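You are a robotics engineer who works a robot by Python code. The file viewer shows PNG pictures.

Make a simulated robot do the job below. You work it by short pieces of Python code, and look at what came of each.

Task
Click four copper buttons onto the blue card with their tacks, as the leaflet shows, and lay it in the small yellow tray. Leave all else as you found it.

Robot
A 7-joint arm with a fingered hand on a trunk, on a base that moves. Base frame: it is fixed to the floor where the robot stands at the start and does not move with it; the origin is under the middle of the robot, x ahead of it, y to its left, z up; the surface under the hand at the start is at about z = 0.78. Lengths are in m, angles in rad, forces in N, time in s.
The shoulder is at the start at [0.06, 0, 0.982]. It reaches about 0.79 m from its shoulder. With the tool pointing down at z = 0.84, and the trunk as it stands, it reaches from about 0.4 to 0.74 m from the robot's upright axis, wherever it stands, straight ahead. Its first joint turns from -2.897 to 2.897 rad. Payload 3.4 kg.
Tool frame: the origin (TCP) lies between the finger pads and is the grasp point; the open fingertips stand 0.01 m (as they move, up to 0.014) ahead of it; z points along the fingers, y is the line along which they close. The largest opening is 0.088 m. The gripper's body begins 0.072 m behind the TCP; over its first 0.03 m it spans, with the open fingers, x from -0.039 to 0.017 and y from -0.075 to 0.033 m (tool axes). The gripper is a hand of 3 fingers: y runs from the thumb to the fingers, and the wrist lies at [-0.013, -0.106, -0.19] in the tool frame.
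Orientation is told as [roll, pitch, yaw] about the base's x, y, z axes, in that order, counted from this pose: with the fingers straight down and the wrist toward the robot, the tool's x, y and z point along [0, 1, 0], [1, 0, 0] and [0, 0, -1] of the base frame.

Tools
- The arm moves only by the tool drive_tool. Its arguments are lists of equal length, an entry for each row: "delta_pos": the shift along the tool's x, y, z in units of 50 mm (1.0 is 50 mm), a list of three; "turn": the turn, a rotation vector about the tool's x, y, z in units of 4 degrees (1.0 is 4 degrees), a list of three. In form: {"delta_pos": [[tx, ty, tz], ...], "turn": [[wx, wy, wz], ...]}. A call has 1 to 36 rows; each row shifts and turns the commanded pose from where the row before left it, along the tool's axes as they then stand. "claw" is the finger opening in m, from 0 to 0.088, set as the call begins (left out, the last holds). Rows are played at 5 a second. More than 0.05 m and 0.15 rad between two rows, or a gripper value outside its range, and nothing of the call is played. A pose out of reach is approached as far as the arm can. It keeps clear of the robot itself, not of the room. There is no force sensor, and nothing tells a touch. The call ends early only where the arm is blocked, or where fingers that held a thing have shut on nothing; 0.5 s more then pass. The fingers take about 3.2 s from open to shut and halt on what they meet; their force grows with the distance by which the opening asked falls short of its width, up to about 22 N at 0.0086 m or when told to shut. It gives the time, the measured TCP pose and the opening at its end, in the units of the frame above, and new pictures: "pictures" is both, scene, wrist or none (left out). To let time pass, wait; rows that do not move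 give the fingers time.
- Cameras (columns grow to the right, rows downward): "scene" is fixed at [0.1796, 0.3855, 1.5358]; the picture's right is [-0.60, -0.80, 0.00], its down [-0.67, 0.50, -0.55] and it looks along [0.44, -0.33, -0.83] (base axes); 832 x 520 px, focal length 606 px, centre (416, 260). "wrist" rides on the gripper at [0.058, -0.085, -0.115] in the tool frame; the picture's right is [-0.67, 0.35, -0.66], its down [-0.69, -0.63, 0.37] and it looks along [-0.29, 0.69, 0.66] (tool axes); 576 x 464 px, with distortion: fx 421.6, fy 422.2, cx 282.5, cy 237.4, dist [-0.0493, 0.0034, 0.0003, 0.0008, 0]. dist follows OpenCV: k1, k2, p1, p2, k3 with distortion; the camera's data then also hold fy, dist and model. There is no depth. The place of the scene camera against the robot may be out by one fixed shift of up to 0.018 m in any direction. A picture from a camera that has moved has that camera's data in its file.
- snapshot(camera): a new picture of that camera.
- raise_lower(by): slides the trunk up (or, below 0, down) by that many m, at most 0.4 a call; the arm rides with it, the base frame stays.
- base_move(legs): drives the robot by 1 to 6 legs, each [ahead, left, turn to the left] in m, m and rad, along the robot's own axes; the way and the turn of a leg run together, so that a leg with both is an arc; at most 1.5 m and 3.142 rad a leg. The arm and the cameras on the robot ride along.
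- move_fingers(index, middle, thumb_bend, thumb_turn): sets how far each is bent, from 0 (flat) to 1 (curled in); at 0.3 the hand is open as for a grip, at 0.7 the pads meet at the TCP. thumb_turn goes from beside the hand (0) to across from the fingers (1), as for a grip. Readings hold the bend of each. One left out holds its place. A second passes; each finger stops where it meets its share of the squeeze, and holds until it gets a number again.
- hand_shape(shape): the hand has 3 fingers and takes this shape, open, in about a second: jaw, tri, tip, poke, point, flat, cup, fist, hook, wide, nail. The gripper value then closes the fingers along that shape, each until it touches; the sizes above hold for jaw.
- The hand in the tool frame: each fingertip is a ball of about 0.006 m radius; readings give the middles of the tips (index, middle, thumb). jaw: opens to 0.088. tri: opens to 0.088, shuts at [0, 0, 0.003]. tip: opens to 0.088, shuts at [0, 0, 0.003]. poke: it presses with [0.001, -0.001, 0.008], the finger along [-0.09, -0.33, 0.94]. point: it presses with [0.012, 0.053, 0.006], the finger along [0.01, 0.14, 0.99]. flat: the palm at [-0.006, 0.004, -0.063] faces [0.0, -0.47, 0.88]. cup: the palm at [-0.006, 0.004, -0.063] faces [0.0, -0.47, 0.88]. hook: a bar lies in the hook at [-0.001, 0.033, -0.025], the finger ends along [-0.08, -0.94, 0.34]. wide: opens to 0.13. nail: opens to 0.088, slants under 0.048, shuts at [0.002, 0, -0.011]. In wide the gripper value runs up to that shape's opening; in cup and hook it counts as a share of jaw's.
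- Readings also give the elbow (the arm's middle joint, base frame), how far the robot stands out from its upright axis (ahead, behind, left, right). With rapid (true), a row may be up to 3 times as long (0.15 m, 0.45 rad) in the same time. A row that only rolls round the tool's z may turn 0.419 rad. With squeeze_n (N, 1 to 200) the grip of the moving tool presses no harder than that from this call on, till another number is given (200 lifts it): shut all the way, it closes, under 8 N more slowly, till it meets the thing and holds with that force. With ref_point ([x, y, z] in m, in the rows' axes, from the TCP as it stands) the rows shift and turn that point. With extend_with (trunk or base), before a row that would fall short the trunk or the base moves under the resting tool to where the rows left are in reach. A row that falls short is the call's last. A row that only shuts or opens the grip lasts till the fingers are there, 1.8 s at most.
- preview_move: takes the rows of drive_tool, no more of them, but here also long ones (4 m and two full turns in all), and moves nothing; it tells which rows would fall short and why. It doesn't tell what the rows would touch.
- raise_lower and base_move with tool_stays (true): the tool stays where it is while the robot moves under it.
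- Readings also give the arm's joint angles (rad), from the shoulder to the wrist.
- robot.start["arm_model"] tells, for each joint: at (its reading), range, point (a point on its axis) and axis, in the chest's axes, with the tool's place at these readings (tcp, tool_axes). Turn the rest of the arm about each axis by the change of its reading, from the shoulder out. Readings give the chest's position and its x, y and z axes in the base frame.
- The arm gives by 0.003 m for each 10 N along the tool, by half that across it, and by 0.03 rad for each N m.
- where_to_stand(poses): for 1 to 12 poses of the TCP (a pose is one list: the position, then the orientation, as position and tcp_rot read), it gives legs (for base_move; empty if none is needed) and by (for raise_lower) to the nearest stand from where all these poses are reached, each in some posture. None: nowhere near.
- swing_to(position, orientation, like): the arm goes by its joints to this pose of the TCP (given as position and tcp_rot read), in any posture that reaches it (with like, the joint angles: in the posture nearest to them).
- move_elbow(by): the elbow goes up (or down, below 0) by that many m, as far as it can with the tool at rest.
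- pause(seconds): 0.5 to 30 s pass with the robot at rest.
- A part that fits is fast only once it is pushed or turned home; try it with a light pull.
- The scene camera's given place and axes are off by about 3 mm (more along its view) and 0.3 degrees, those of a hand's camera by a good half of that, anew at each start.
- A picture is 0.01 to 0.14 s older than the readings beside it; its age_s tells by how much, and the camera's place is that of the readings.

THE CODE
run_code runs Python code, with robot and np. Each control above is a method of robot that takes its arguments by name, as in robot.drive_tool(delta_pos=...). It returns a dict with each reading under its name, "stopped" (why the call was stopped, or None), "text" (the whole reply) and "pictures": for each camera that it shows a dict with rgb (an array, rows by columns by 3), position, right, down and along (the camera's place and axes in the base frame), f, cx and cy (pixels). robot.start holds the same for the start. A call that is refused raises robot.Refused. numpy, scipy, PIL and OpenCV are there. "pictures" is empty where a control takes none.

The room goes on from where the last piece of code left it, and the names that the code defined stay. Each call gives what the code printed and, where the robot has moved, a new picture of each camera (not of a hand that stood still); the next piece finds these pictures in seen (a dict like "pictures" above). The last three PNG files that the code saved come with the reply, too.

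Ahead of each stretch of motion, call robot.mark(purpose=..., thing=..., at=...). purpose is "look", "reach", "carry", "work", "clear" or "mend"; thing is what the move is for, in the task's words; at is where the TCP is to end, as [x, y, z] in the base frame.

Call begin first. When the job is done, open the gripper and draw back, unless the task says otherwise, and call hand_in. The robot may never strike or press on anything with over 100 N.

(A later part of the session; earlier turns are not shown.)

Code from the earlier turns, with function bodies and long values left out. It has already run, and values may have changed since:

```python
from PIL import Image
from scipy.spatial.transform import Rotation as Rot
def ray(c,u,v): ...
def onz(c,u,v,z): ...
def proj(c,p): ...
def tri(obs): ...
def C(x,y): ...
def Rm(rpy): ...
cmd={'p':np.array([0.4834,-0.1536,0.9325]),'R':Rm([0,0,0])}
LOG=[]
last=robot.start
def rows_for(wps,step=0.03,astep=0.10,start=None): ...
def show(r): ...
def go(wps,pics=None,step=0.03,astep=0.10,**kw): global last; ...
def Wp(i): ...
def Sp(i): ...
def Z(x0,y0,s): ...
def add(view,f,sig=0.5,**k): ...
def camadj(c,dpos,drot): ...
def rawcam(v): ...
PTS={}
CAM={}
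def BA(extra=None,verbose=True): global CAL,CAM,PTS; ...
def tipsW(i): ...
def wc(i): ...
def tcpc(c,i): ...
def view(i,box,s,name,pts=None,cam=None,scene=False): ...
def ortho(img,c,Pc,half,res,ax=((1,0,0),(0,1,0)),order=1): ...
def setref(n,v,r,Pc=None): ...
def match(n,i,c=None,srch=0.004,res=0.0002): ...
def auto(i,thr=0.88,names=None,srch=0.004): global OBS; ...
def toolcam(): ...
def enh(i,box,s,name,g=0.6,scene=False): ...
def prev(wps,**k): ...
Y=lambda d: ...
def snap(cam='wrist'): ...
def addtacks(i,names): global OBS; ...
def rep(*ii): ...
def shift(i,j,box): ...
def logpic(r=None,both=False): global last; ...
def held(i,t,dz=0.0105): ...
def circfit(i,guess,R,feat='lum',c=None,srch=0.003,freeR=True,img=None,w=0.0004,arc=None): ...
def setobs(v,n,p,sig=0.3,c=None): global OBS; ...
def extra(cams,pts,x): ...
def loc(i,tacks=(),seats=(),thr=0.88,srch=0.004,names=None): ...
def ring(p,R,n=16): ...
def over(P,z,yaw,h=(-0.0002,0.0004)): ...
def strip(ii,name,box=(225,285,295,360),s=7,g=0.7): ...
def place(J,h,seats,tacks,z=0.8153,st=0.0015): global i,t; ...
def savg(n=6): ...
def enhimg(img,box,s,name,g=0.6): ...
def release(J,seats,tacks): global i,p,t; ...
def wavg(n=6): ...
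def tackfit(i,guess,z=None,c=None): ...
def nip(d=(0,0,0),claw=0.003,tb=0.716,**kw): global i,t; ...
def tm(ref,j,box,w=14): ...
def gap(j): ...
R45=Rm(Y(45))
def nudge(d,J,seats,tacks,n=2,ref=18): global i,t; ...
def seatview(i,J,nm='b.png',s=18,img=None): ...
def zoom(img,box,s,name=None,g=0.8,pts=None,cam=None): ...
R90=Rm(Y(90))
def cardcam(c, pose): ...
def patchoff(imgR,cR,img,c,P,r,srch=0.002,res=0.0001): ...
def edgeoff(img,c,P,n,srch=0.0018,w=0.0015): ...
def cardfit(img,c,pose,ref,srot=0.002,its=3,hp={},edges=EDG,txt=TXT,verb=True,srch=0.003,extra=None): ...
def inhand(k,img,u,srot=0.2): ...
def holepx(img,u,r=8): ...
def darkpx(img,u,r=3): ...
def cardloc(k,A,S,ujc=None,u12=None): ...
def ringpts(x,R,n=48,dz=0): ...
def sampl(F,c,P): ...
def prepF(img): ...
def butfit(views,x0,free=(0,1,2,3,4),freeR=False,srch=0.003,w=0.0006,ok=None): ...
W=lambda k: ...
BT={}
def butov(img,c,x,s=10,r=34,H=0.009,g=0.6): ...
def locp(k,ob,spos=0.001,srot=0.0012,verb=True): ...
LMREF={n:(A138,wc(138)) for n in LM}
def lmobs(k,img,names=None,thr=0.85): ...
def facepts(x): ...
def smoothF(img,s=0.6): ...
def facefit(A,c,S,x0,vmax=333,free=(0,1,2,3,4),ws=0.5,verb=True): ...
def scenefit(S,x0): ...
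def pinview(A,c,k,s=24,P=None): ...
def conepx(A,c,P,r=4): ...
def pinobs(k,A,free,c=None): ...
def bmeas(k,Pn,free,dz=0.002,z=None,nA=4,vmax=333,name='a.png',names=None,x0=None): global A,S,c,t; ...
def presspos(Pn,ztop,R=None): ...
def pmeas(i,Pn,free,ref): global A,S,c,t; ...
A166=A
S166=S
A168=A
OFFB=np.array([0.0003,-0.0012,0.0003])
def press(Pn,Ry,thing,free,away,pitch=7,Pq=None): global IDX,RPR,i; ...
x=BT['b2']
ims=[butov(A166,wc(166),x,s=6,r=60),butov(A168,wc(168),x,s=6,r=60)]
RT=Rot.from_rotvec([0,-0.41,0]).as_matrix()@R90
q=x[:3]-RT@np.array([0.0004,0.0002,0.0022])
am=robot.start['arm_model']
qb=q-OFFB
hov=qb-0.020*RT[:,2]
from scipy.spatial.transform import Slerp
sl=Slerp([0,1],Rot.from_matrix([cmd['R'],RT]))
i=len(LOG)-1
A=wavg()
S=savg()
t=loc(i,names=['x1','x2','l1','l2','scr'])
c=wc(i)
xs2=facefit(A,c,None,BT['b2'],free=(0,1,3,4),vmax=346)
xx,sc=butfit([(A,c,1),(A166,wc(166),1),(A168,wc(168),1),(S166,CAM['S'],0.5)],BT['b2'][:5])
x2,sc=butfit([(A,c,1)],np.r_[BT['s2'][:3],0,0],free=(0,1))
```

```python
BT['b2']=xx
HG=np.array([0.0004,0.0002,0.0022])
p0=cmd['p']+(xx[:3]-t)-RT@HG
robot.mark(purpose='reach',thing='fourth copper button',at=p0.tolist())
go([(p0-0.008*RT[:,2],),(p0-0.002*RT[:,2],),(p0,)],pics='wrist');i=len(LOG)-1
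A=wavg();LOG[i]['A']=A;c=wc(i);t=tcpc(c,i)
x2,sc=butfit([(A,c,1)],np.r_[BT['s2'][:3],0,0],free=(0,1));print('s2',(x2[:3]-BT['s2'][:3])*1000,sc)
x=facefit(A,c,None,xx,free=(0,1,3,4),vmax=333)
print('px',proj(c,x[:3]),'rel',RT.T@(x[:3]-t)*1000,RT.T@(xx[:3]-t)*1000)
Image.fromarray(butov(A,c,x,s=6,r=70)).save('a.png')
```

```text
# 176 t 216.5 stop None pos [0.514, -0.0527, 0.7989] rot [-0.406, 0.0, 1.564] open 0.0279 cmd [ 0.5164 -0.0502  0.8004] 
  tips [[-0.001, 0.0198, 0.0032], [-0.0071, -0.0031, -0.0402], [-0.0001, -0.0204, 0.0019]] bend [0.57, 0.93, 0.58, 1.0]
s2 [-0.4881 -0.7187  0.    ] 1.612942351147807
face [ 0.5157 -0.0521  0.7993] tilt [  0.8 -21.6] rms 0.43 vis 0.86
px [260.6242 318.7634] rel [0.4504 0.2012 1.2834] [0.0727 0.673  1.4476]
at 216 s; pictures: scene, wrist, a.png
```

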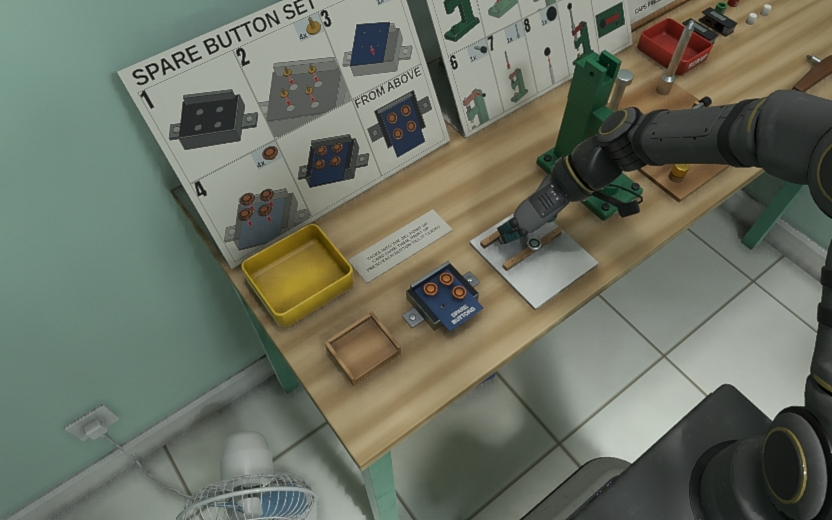

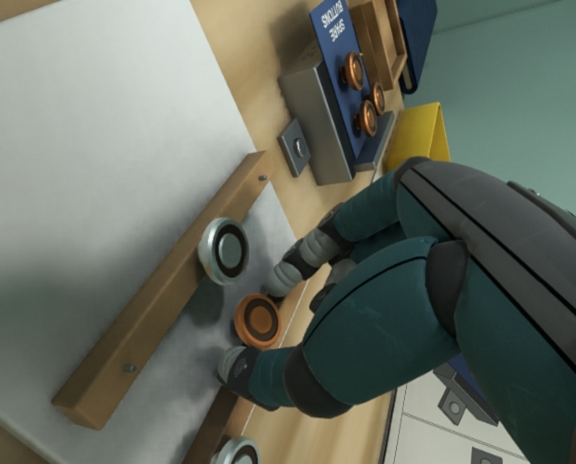

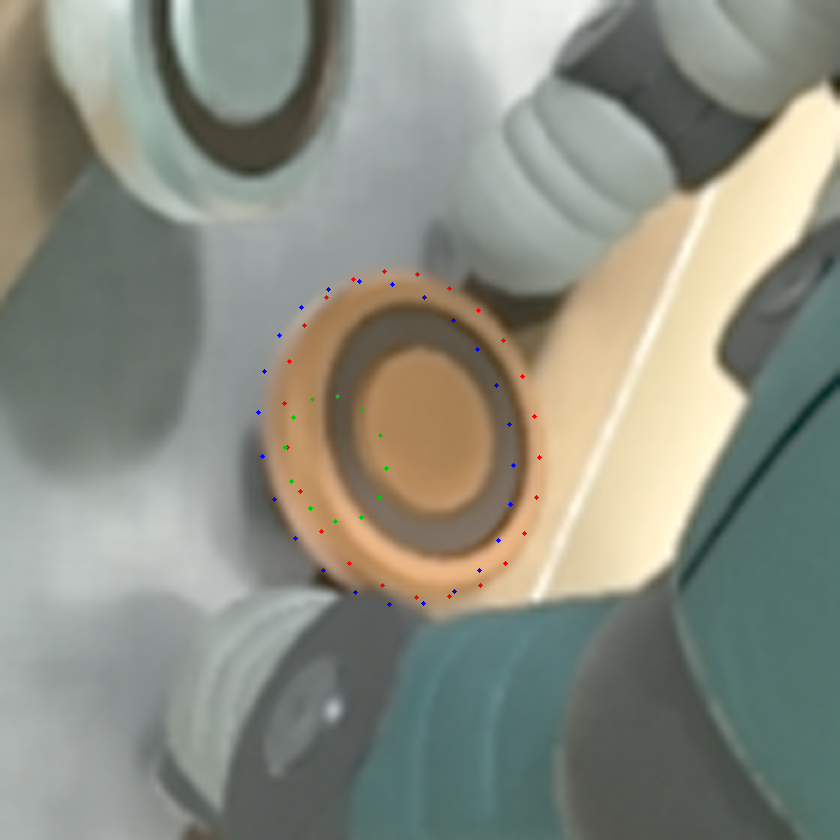

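```python
go([(p0,)]*3,claw=0.017,squeeze_n=4,pics='wrist');i=len(LOG)-1
A=wavg(3);c=wc(i);t=tcpc(c,i)
x=facefit(A,c,None,x,free=(0,1,3,4),vmax=328)
print('px',proj(c,x[:3]),'rel',RT.T@(x[:3]-t)*1000)
Image.fromarray(butov(A,c,x,s=6,r=70)).save('a.png')
```

```text
# 177 t 217.4 stop None pos [0.5141, -0.0527, 0.799] rot [-0.407, 0.0, 1.564] open 0.0199 cmd [ 0.5164 -0.0502  0.8004] 
  tips [[-0.0006, 0.0157, 0.0034], [-0.0071, -0.0028, -0.0429], [0.0, -0.0152, 0.0016]] bend [0.62, 0.96, 0.61, 1.0]
face [ 0.516  -0.0509  0.7993] tilt [ -1.5 -22.1] rms 0.41 vis 0.79
px [262.0035 316.7454] rel [0.3249 1.324  1.4456]
at 217 s; pictures: scene, wrist, a.png
```

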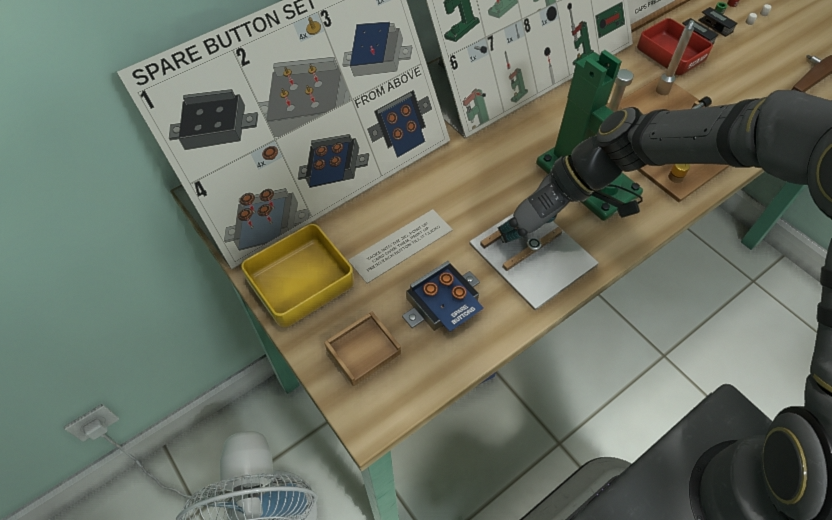

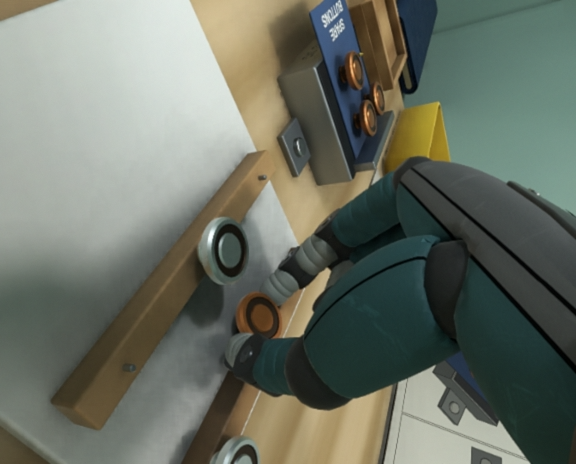

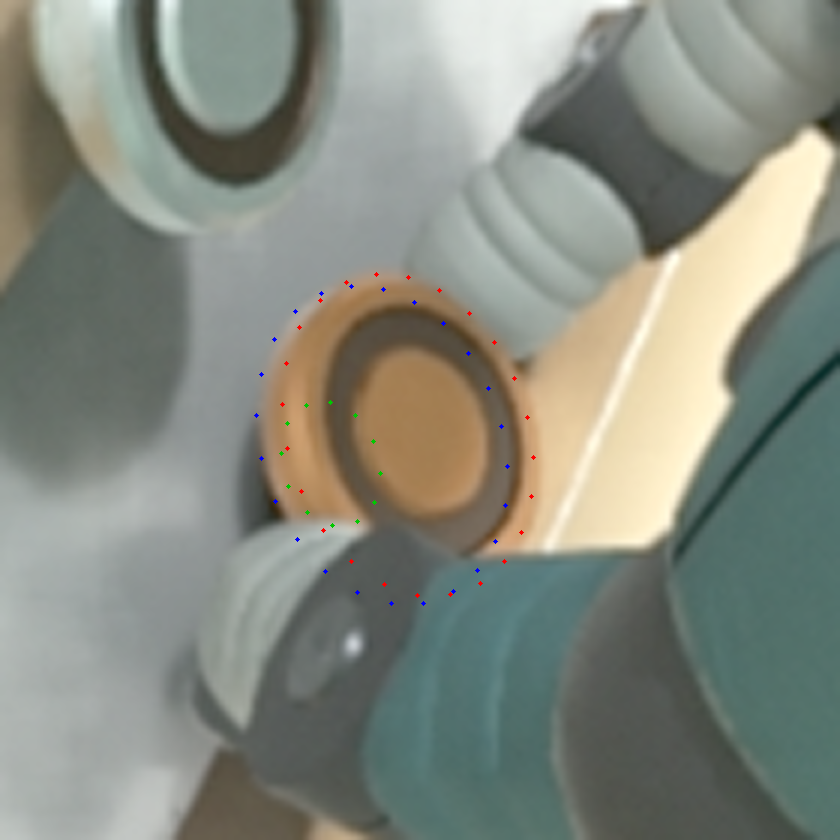

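```python
Pn=PTS['p4'];HB=np.array([0.0003,0.0012,0.0017]);OFFB=np.array([0.0003,-0.0011,0.0003])
q=np.r_[Pn[:2],0.8223]-R45@HB-OFFB
robot.mark(purpose='carry',thing='fourth copper button',at=(q-[0,0,0.006]).tolist())
sl=Slerp([0,1],Rot.from_matrix([RT,R45]))
go([(p0-0.005*RT[:,2],),(p0-0.016*RT[:,2],),(np.array([0.503,-0.042,0.833]),sl(0.08).as_matrix()),(np.array([0.490,0.02,0.843]),sl(0.55).as_matrix()),(np.r_[q[0]+0.001,q[1]-0.018,0.840],R45),(np.r_[q[0],q[1]-0.002,0.835],),(q+[0,0,0.004],),(q,)],pics='wrist',astep=0.12);i=len(LOG)-1
x=bmeas(i,Pn,'',dz=0.0019,vmax=330)
```

```text
# 178 t 220.6 stop None pos [0.4764, 0.1135, 0.8237] rot [-0.006, 0.0, 0.784] open 0.0197 cmd [0.4764 0.1138 0.8237] 
  tips [[-0.0006, 0.0157, 0.0034], [-0.0071, -0.0027, -0.0441], [0.0, -0.0152, 0.0016]] bend [0.62, 0.97, 0.61, 1.0]
['tA', 'tB', 'tC', 'scr2', 'hoA', 'hoB', 'JD'] locp 178 res [-1.5  1.  -0.4  0.1 -1.2  0.3 -0.4 -3.1  3.5  0.7  1.1  0.1  2.2 -0.9 -0.4 -0.8  1.   0.7 -0.3 -1.3] tcp [0.4755 0.112  0.8256] off [-0.98 -1.88  1.91]
face [0.4761 0.1129 0.8237] tilt [-0.8  0.6] rms 0.09 vis 0.83
px [262.  317.3] in hand [0.21 1.15 1.9 ] | wrist-pin [-1.25 -0.88 19.57] scene-pin [-1.28  0.2 ] 0.3 tri [-0.48 -0.53 18.33]
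at 221 s; pictures: scene, wrist, a.png
```

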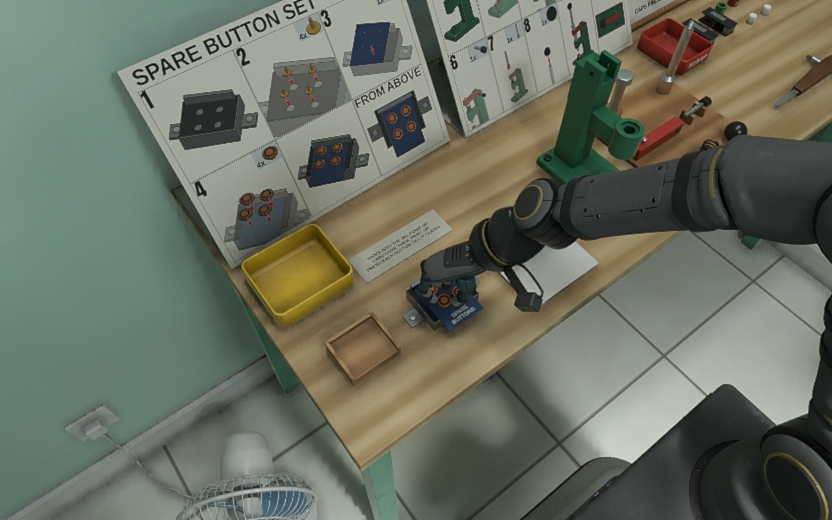

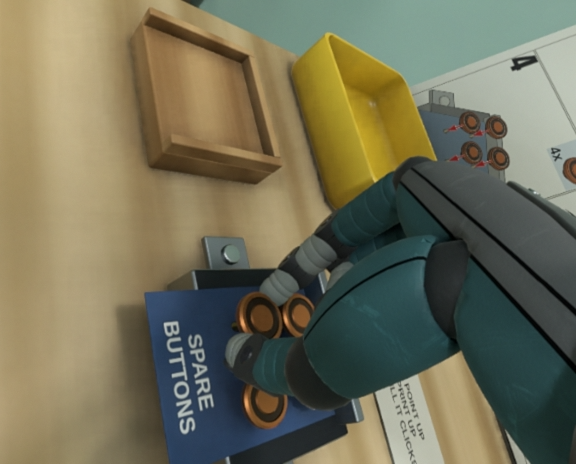

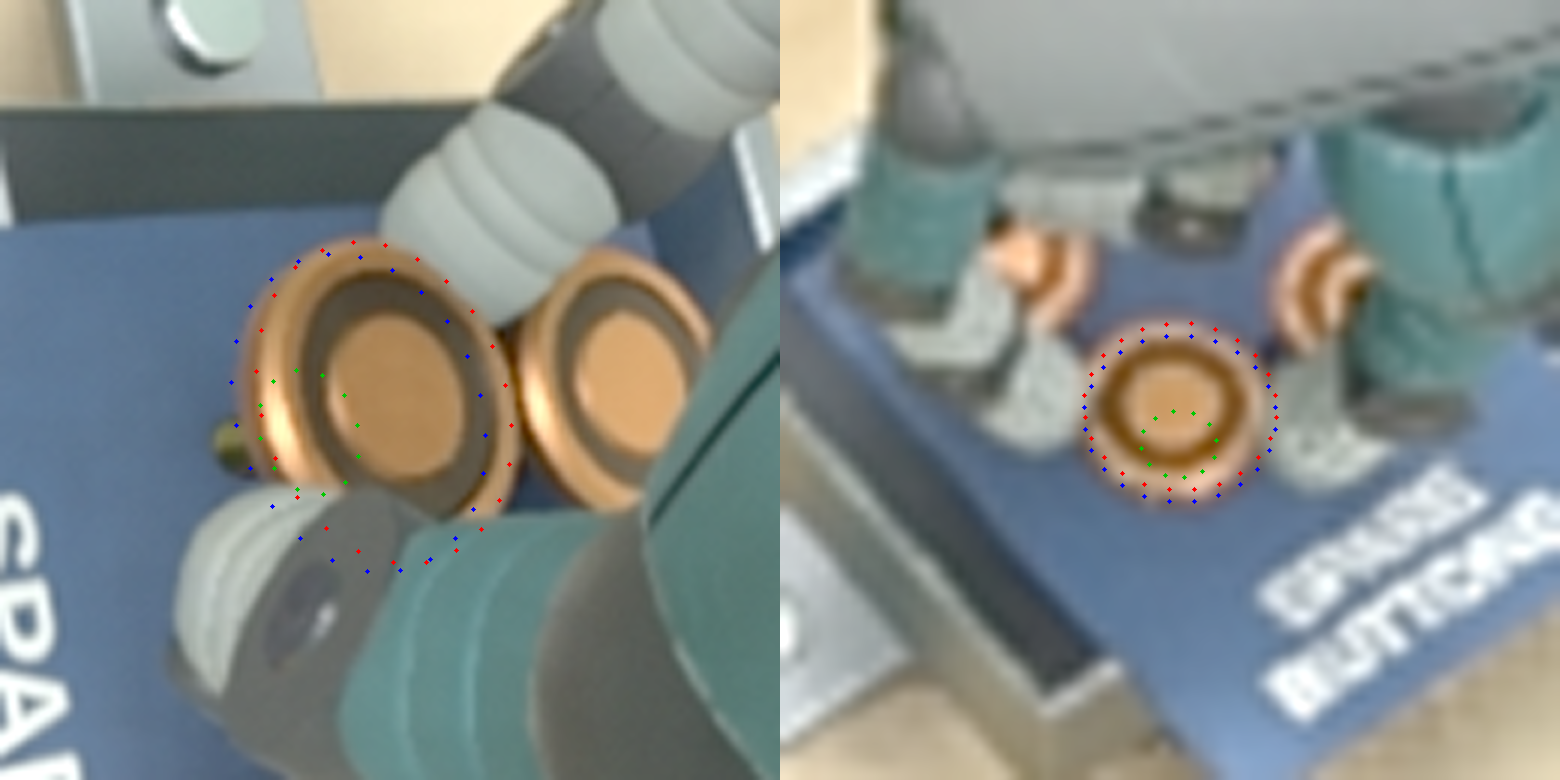

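```python
print({k:PTS[k] for k in ['p1','p2','p3','p4']})
ub=proj(c,x[:3]);xsn,e=scenefit(S,np.r_[x[:3],0,0]);xsn[1]+=0.00026;us=proj(CAM['S'],xsn[:3])
def nb_obs(k,A,names):
    CAM.pop(k,None);c0=wc(k);ob=[]
    for n in names:
        Pb=np.r_[PTS[n][:2],0.8151]
        xb=facefit(A,c0,None,np.r_[Pb,0,0],free=(0,1),vmax=470)
        print(n,(xb[:3]-Pb)*1000);ob.append((Pb,proj(c0,xb[:3]),0.3))
    return ob
obn=nb_obs(i,A,[n for n in ['p1','p2','p3'] if np.linalg.norm(PTS[n][:2]-Pn[:2])<0.03])
obl=lmobs(i,A)
for nm,ob in [('none',[]),('nb',obn),('nb+lm',obn+[(o[0],o[1],0.7) for o in obl]),('nb+fixed',obn+[(o[0],o[1],0.5) for o in obl[3:]]),('nb+text',obn+[(o[0],o[1],0.5) for o in obl[:3]])]:
    print(nm);t=locp(i,ob);c=wc(i);P,_=tri([(c,*ub),(CAM['S'],*us)]);print('   tri',((P-Pn)*1000).round(2),_,'inhand',(R45.T@(P-t)*1000).round(2),'wrist',((onz(c,*ub,t[2]-0.002)-Pn)*1000).round(2))
for n in ['p1','p2','p3']:
    xs_,e=scenefit(LOG[175]['S'],np.r_[PTS[n][:2],0.8151,0,0]);print(n,((xs_[:2]-PTS[n][:2])*1000+[0,0.26]).round(2),e)
```

```text
{'p1': array([0.5055, 0.1138, 0.8042]), 'p2': array([0.5053, 0.0863, 0.8042]), 'p3': array([0.4777, 0.0856, 0.8042]), 'p4': array([0.4774, 0.1138, 0.8041])}
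face [0.5049 0.1139 0.8151] tilt [0. 0.] rms 0.23 vis 0.79
p1 [-0.6276  0.0284  0.    ]
face [0.4771 0.0856 0.8151] tilt [0. 0.] rms 0.23 vis 0.65
p3 [-0.566   0.0126  0.    ]
['tA', 'tB', 'tC', 'scr2', 'hoA', 'hoB', 'JD'] none
locp 178 res [0. 0. 0. 0. 0. 0.] tcp [0.4758 0.1128 0.8247] off [-0.62 -1.09  0.95]
   tri [-0.99 -0.09 18.72] [array([0.27, 0.08]), array([0.01, 0.06])] inhand [0.28 1.07 1.79] wrist [-0.91 -0.01 18.51]
nb
locp 178 res [ 0.1  0.2 -0.1 -0.2  0.4 -0.   0.1  0.  -0.1 -0.1] tcp [0.4763 0.1127 0.8248] off [-0.17 -1.1   1.07]
   tri [-1.01 -0.07 19.15] [array([-0.23, -0.11]), array([ 0.02, -0.09])] inhand [0.63 0.77 1.48] wrist [-0.44 -0.03 18.64]
nb+lm
locp 178 res [-0.  -1.1 -0.1 -1.9 -1.5  2.9 -0.7  3.2 -1.   2.7  0.1 -1.2  2.6  0.4  1.7  0.4  1.6  0.6  0.3 -0.2  0.1  0.3 -0.4 -0.2] tcp [0.4761 0.1125 0.8248] off [-0.3  -1.3   1.08]
   tri [-0.88 -0.18 18.92] [array([-0.31, -0.14]), array([ 0.02, -0.11])] inhand [0.51 1.02 1.72] wrist [-0.49 -0.2  18.64]
nb+fixed
locp 178 res [-0.5 -0.4 -0.9  0.4 -0.7 -1.7  2.  -0.1  1.7 -0.1  0.9  1.1  0.9 -0.1 -0.3  1.  -0.2 -0.8] tcp [0.4767 0.1127 0.8244] off [ 0.29 -1.14  0.65]
   tri [-0.96 -0.11 19.19] [array([-0.41, -0.18]), array([ 0.02, -0.14])] inhand [0.93 0.48 1.03] wrist [ 0.08 -0.03 18.21]
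nb+text
locp 178 res [ 0.1 -1.6  0.2 -4.6 -0.4  2.7  0.3  2.1 -0.3  2.2 -0.4 -0.5  0.8 -0.4 -0.2  1.3] tcp [0.4755 0.1122 0.8255] off [-0.98 -1.6   1.79]
   tri [-0.8  -0.25 18.69] [array([-0.25, -0.12]), array([ 0.02, -0.09])] inhand [0.14 1.71 2.67] wrist [-1.26 -0.41 19.35]
p1 [-0.12  0.43] 0.4526438869747854
p2 [-0.17  0.25] 0.4722389877143317
p3 [-0.27  0.46] 0.4810183930277833
at 221 s; pictures: none, as the robot has not moved
```

```python
def bm2(k,dz=0.0018,z=None,vmax=330):
    global A,S,t,c
    A=wavg(4);S=savg();LOG[k]['A']=A;LOG[k]['S']=S
    ob=nb_obs(k,A,['p1','p3'])+[(o[0],o[1],0.8) for o in lmobs(k,A,['scr2','hoA','hoB','JD'])]
    t=locp(k,ob);c=wc(k)
    xs_,e=scenefit(S,np.r_[Pn[:2],t[2]-dz if z is None else z,0,0]);xs_[1]+=0.00026
    x=facefit(A,c,None,xs_,free=(0,1,3,4),vmax=vmax)
    P,_=tri([(c,*proj(c,x[:3])),(CAM['S'],*proj(CAM['S'],xs_[:3]))])
    print('px',proj(c,x[:3]).round(1),'in hand',np.round(cmd['R'].T@(x[:3]-t)*1000,2),'| wrist-pin',np.round((x[:3]-Pn)*1000,2),'scene-pin',np.round((xs_[:2]-Pn[:2])*1000,2),round(e,2),'tri',np.round((P-Pn)*1000,2))
    Image.fromarray(np.hstack([butov(A,c,x,s=6,r=65),butov(S,CAM['S'],x,s=13,r=30)])).save('a.png');return x
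p1_=cmd['p']+[0.0006,0.0001,0]
go([(p1_+[0,0,-0.0008],),(p1_+[0,0,-0.0025],),(p1_+[0,0,-0.0042],)],pics='wrist');i=len(LOG)-1
x=bm2(i)
```

```text
# 179 t 221.5 stop None pos [0.4775, 0.1133, 0.8192] rot [-0.006, 0.0, 0.784] open 0.0197 cmd [0.477  0.1139 0.8195] 
  tips [[-0.0006, 0.0157, 0.0034], [-0.0071, -0.0027, -0.0441], [0.0, -0.0152, 0.0016]] bend [0.62, 0.97, 0.61, 1.0]
face [0.5055 0.1141 0.8151] tilt [0. 0.] rms 0.22 vis 0.67
p1 [-0.054   0.2352  0.    ]
face [0.4778 0.086  0.8151] tilt [0. 0.] rms 0.23 vis 0.57
p3 [0.1126 0.4484 0.    ]
['scr2', 'hoA', 'hoB', 'JD'] locp 179 res [-0.3 -0.8 -0.5  0.7 -0.1 -1.   1.4 -0.1  1.3 -0.3  0.8  1.1 -0.3 -0.4  0.3  0.5 -0.1 -0.4] tcp [0.4781 0.1125 0.8198] off [ 1.1  -1.49  0.33]
face [0.4784 0.1133 0.818 ] tilt [-0.4  1.2] rms 0.1 vis 0.83
px [262.  317.3] in hand [0.37 0.78 1.8 ] | wrist-pin [ 1.06 -0.54 13.89] scene-pin [ 0.49 -0.66] 0.33 tri [ 0.37 -0.57 14.48]
at 221 s; pictures: scene, wrist, a.png
```

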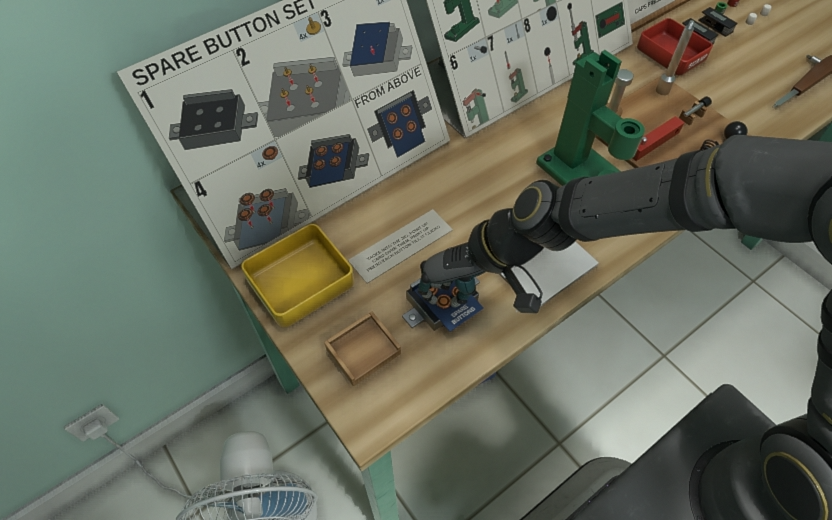

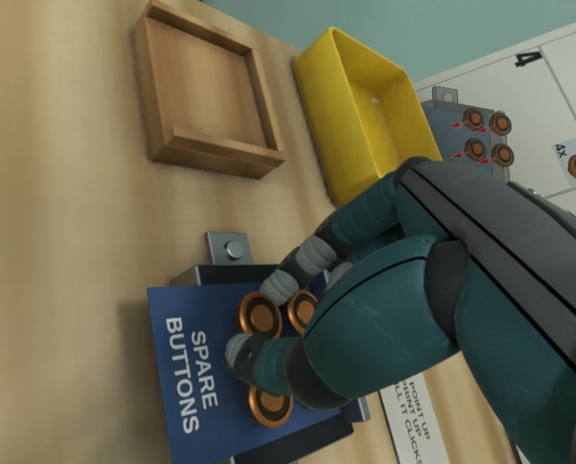

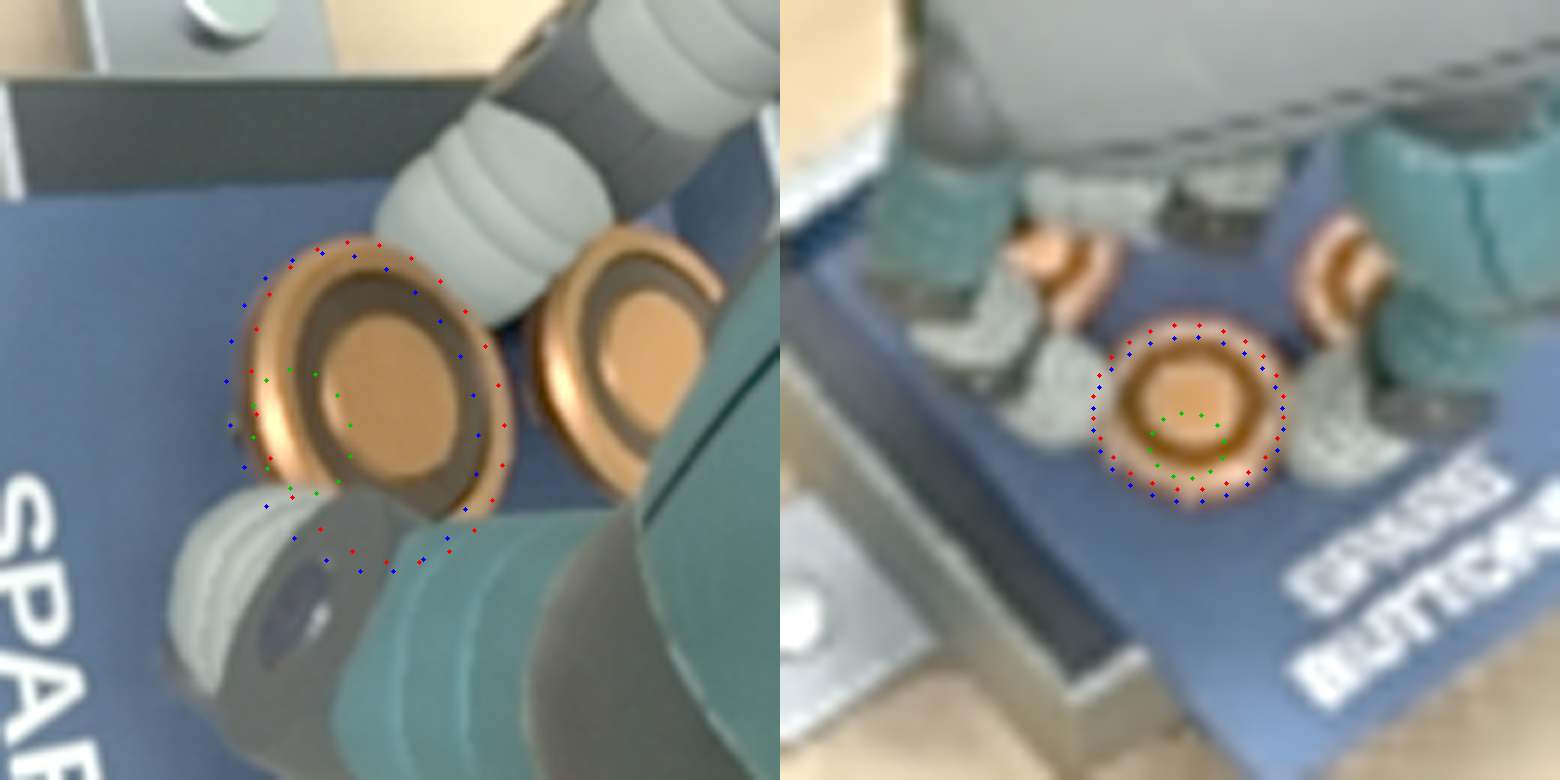

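```python
p1_=cmd['p']+[-0.0003,0.0004,0]
go([(p1_+[0,0,-0.0009],),(p1_+[0,0,-0.0020],)],pics='wrist');i=len(LOG)-1
x=bm2(i)
```

```text
# 180 t 222.0 stop None pos [0.4771, 0.1144, 0.8164] rot [-0.005, 0.0, 0.783] open 0.0197 cmd [0.4767 0.1143 0.8175] 
  tips [[-0.0006, 0.0157, 0.0034], [-0.0071, -0.0027, -0.0441], [0.0, -0.0152, 0.0016]] bend [0.62, 0.97, 0.61, 1.0]
face [0.5056 0.1139 0.8151] tilt [0. 0.] rms 0.23 vis 0.58
p1 [0.0418 0.0564 0.    ]
face [0.4778 0.0858 0.8151] tilt [0. 0.] rms 0.22 vis 0.57
p3 [0.1061 0.1986 0.    ]
['scr2', 'hoA', 'hoB', 'JD'] locp 180 res [-0.3 -0.9 -0.4  0.6 -0.4 -0.8  1.2  0.1  0.8 -0.1  0.7  1.2  0.  -0.2 -0.1  0.4 -0.1 -0.2] tcp [0.4778 0.1128 0.8181] off [ 1.02 -1.59  0.62]
face [0.4786 0.1138 0.8163] tilt [-0.7  0.6] rms 0.09 vis 0.83
px [262.  317.3] in hand [0.19 1.3  1.8 ] | wrist-pin [ 1.17  0.   12.19] scene-pin [ 0.37 -0.19] 0.31 tri [ 0.19 -0.04 13.04]
at 222 s; pictures: scene, wrist, a.png
```

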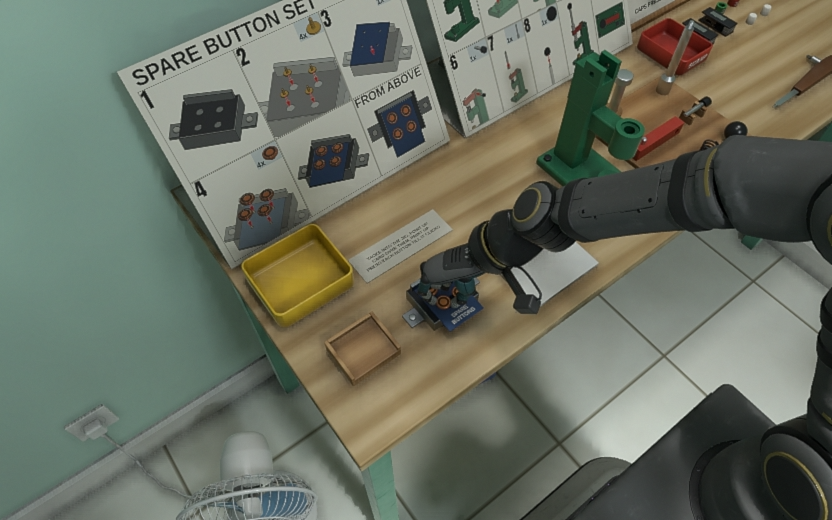

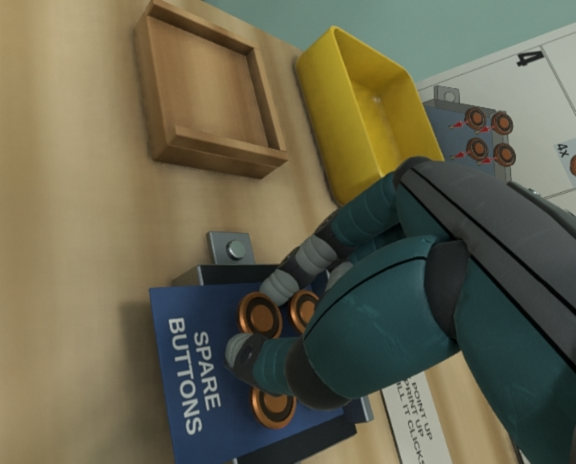

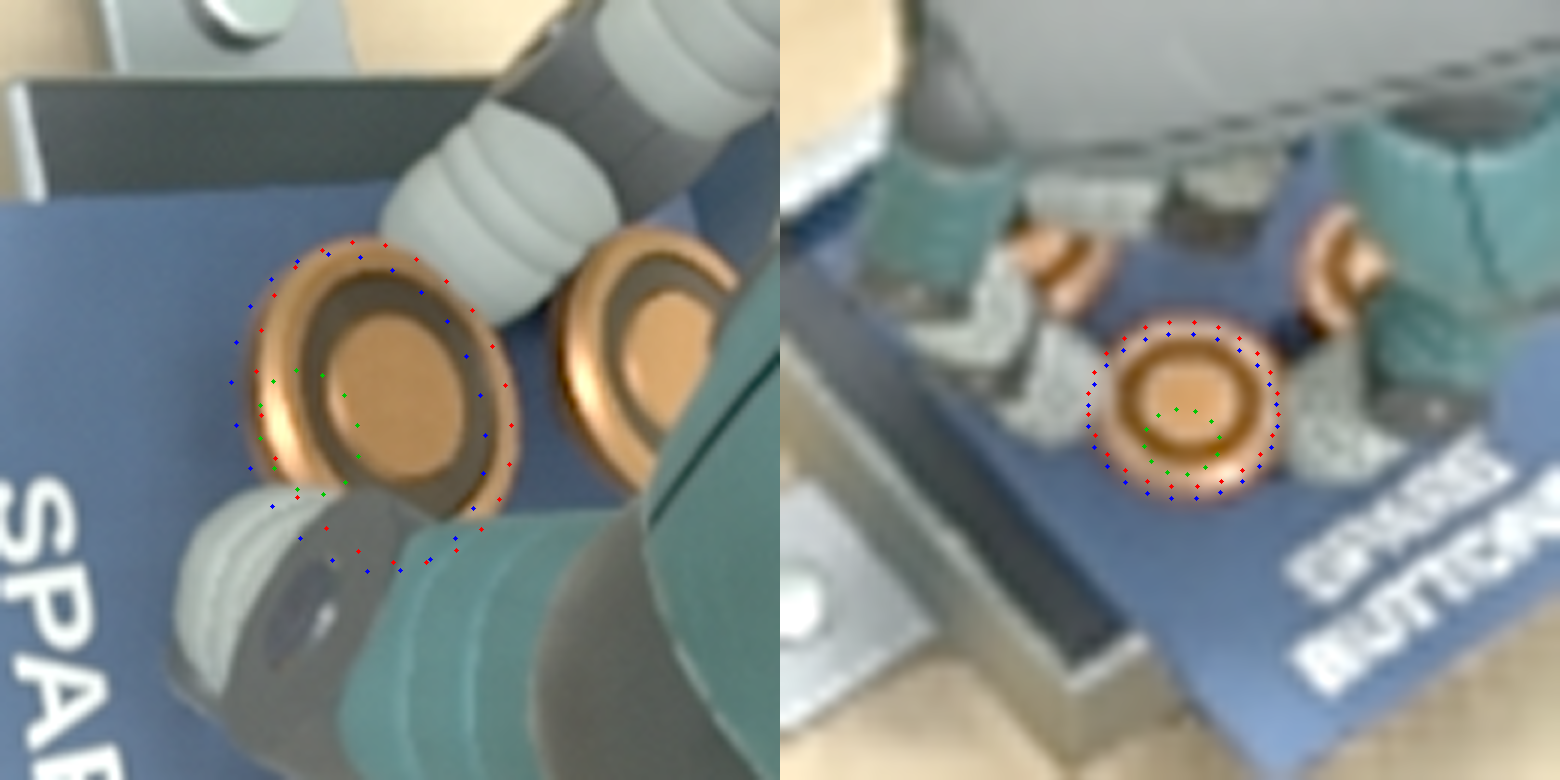

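```python
p1_=cmd['p'].copy()
robot.mark(purpose='clear',thing='fourth copper button',at=p1_.tolist())
go([(p1_,)]*2,pics='wrist',claw=0.024);i=len(LOG)-1
x=bm2(i,z=0.8151,vmax=333)
```

```text
# 181 t 223.4 stop None pos [0.477, 0.1148, 0.8161] rot [-0.006, -0.001, 0.786] open 0.0242 cmd [0.4767 0.1143 0.8175] 
  tips [[0.0, 0.018, 0.0026], [-0.0068, -0.0027, -0.04], [-0.0001, -0.0179, 0.0025]] bend [0.59, 0.94, 0.58, 1.0]
face [0.5057 0.1138 0.8151] tilt [0. 0.] rms 0.3 vis 0.49
p1 [ 0.1643 -0.0279  0.    ]
face [0.4779 0.0857 0.8151] tilt [0. 0.] rms 0.29 vis 0.38
p3 [0.1928 0.1058 0.    ]
['scr2', 'hoA', 'hoB', 'JD'] locp 181 res [-0.4 -1.  -0.3  0.6 -0.2 -0.7  1.2  0.   1.  -0.1  0.7  1.  -0.  -0.1 -0.2  0.4 -0.1 -0.2] tcp [0.4778 0.1135 0.8179] off [ 1.02 -0.89  0.38]
face [0.4783 0.1139 0.8151] tilt [-0.2 -0.6] rms 0.12 vis 0.86
px [260.5 318.9] in hand [-0.12  0.69  2.78] | wrist-pin [ 0.96  0.05 10.96] scene-pin [ 0.25 -0.22] 0.33 tri [ 0.01 -0.02 11.85]
at 223 s; pictures: scene, wrist, a.png
```

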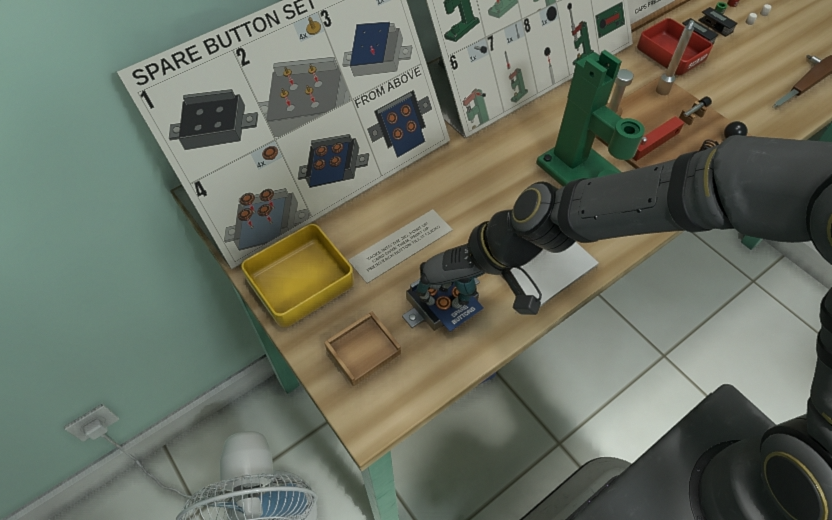

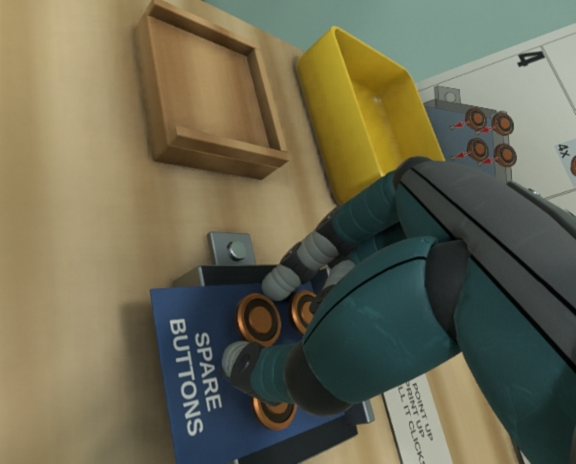

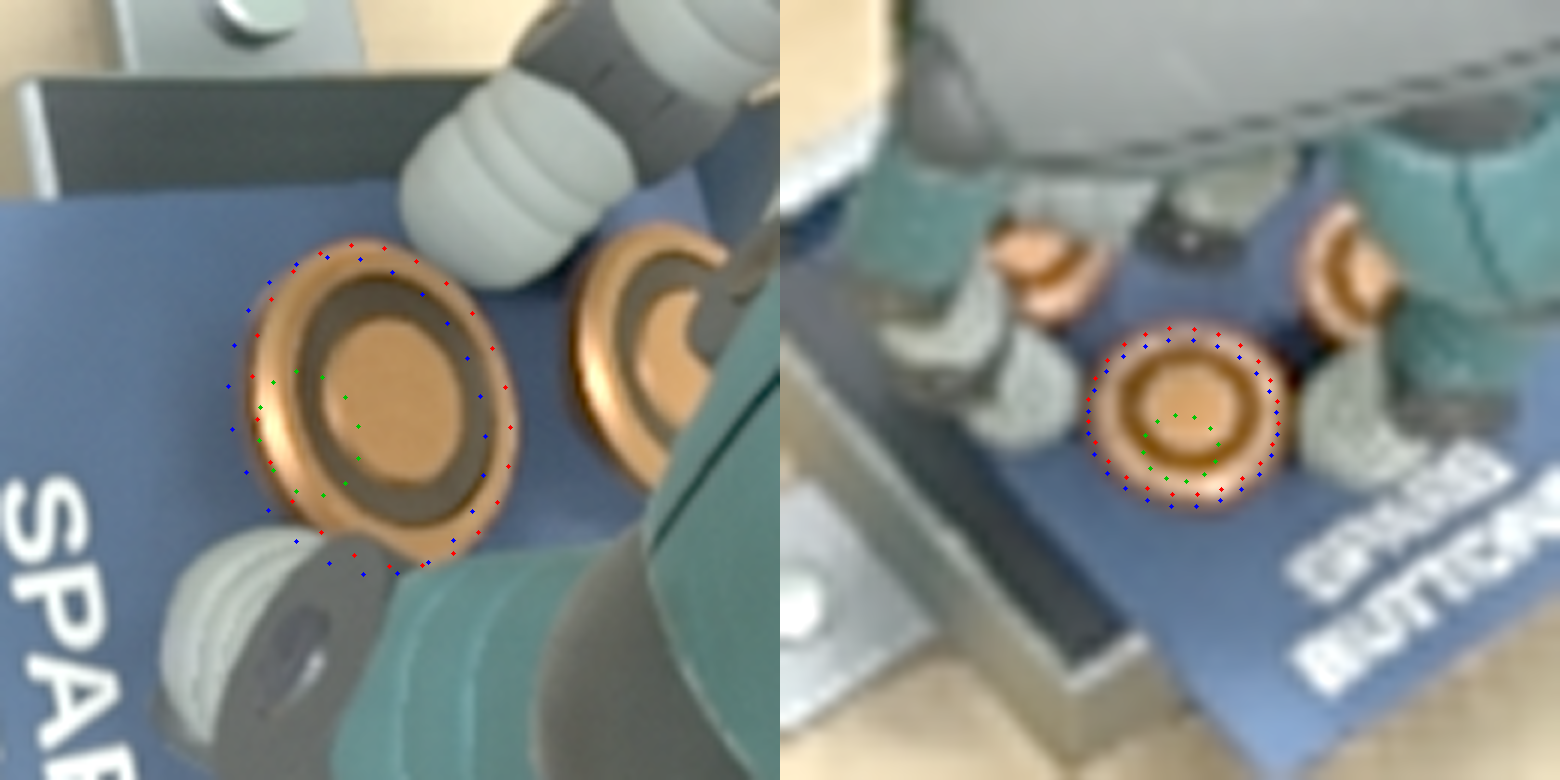

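```python
for n in('tA','tB','tC'): LMREF[n]=(A,wc(i))
OFFB=np.array([0.0004,-0.0010,0.0003])
x=press(Pn,R45,'fourth copper button','',np.array([-0.006,0,0.016]))
A0=A;x=bm2(i,z=0.8151,vmax=345)
```

```text
# 182 t 225.4 stop None pos [0.4634, 0.1019, 0.8248] rot [-0.007, 0.109, 0.774] open 0.0254 cmd [0.4628 0.1009 0.8172] 
  tips [[-0.0001, 0.0162, 0.0023], [-0.0068, -0.0031, -0.0396], [-0.0001, -0.0179, 0.0025]] bend [0.61, 0.93, 0.58, 1.0]
# 183 t 226.6 stop None pos [0.4569, 0.1012, 0.8442] rot [-0.006, 0.123, 0.773] open 0.0261 cmd [0.4573 0.1014 0.8442] 
  tips [[0.0, 0.0186, 0.0031], [-0.0068, -0.0031, -0.0396], [-0.0001, -0.0179, 0.0025]] bend [0.58, 0.93, 0.58, 1.0]
['tA', 'tB', 'tC', 'scr', 'scr2', 'hoA', 'hoB', 'JD'] locp 182 res [ 0.  -0.2  0.3 -0.4 -0.1 -0.5 -0.   0.8 -1.4 -1.5  0.6  0.4  0.2 -0.3  0.   2.   0.7  0.5 -0.1  0.1  0.1 -0.3] tcp [0.4649 0.1018 0.8257] off [2.09 0.88 8.47]
['tA', 'tB', 'tC', 'scr', 'scr2', 'hoA', 'hoB', 'JD'] locp 183 res [-0.8  0.6 -0.5  0.4 -0.8  0.4  0.1 -0.8 -0.6 -1.7  2.5  0.4  0.8 -0.2  0.8  0.1 -0.  -0.3  0.2  0.6 -0.2 -0.3] tcp [0.4575 0.0997 0.8449] off [ 0.14 -1.7   0.73]
face [0.4778 0.1135 0.8151] tilt [0.4 1.2] rms 0.26 vis 0.84
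px [257.6 293.1] in hand [-4.6  27.56 26.65] | wrist-pin [ 0.37 -0.3  10.96] scene-pin [-0.05  0.56] 0.7 tri [ 0.7  -0.05 10.  ]
face [0.5055 0.1136 0.8151] tilt [0. 0.] rms 0.35 vis 0.63
p1 [-0.0155 -0.23    0.    ]
face [0.4774 0.0855 0.8151] tilt [0. 0.] rms 0.22 vis 0.16
p3 [-0.3221 -0.0578  0.    ]
['scr2', 'hoA', 'hoB', 'JD'] locp 183 res [-1.3 -0.7  0.4  0.6 -0.4 -0.7  1.4  0.2  0.7 -0.1  0.3  0.6  0.4  0.1 -0.2  0.2  0.  -0. ] tcp [0.4579 0.1001 0.8445] off [ 0.6  -1.34  0.32]
face [0.4778 0.1138 0.8151] tilt [0.3 1.5] rms 0.27 vis 0.84
px [257.6 293.1] in hand [-4.39 27.18 26.29] | wrist-pin [ 0.44 -0.03 10.96] scene-pin [-0.04  0.56] 0.7 tri [ 0.47  0.14 10.46]
at 227 s; pictures: scene, wrist, b.png, a.png
```

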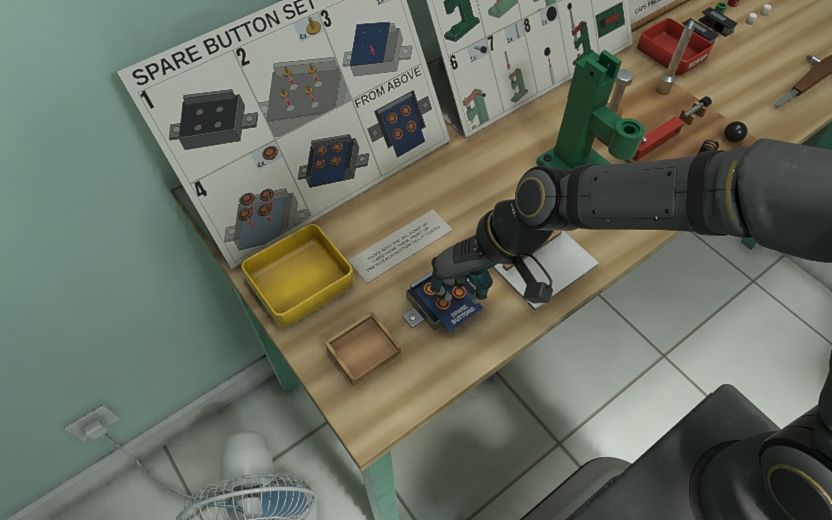

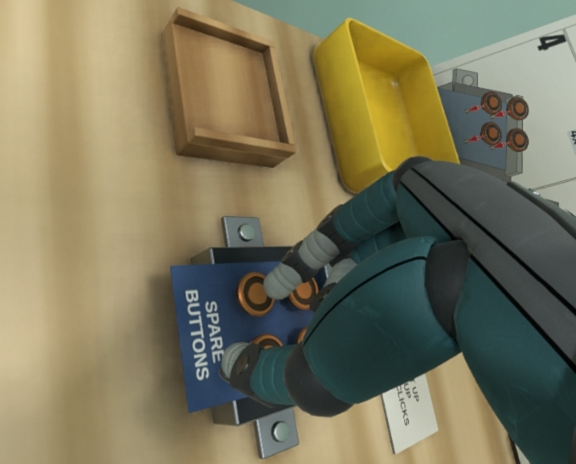

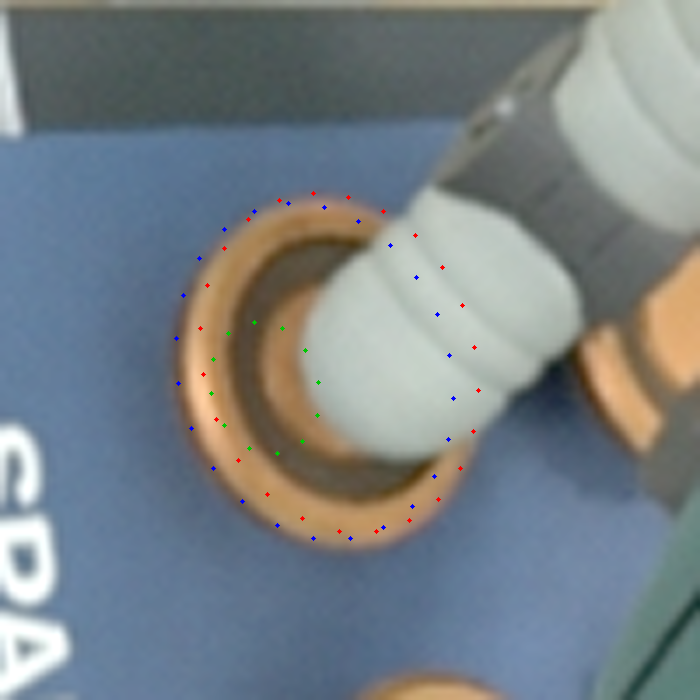

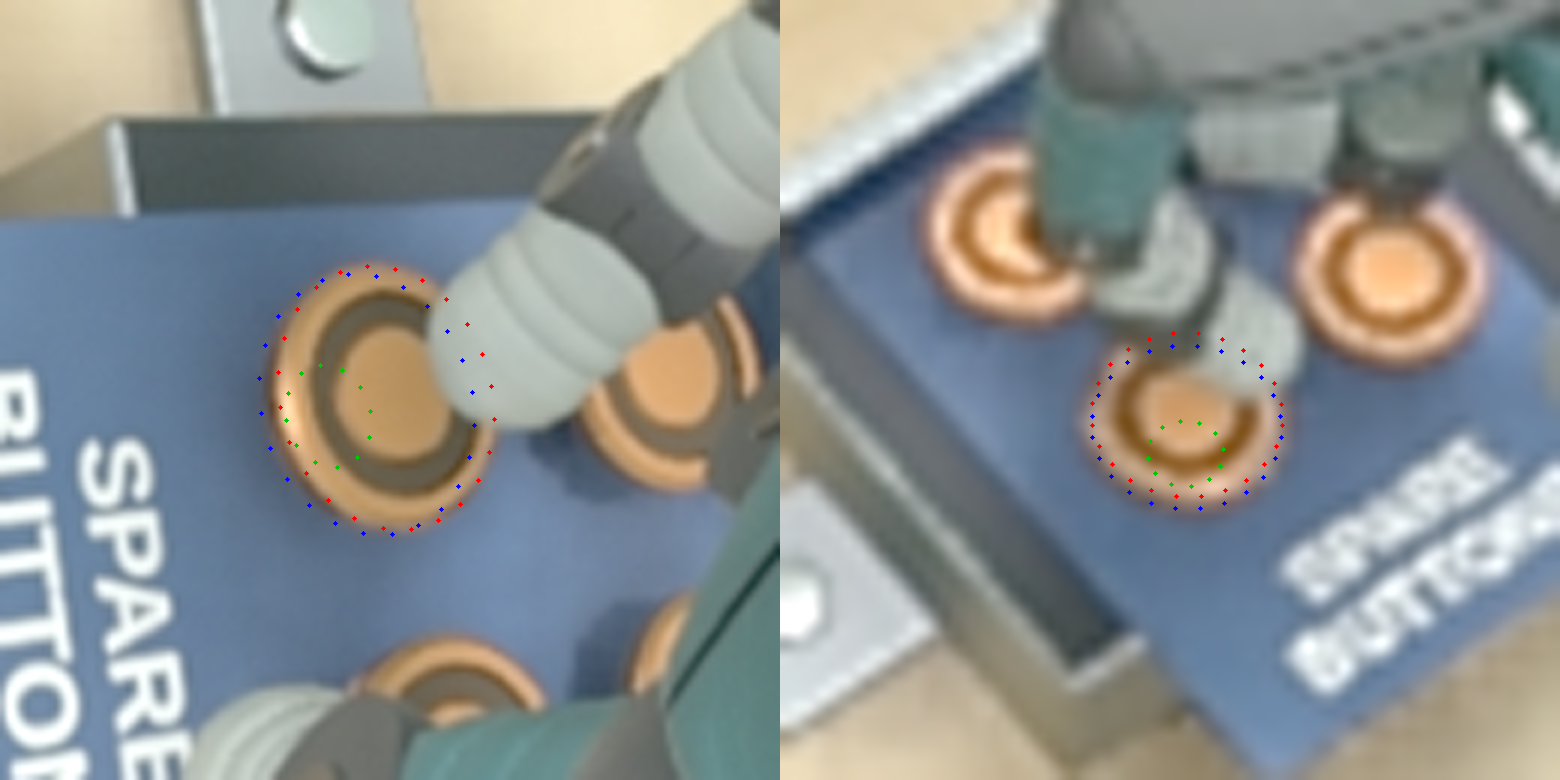

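```python
zoom(S,(232,212,364,336),9,'a.png')
zoom(A,(305,10,470,205),6,'b.png')
zoom(LOG[174]['A'],(280,0,450,205),6,'c.png')
```

```text
at 227 s; pictures: a.png, b.png, c.png
```

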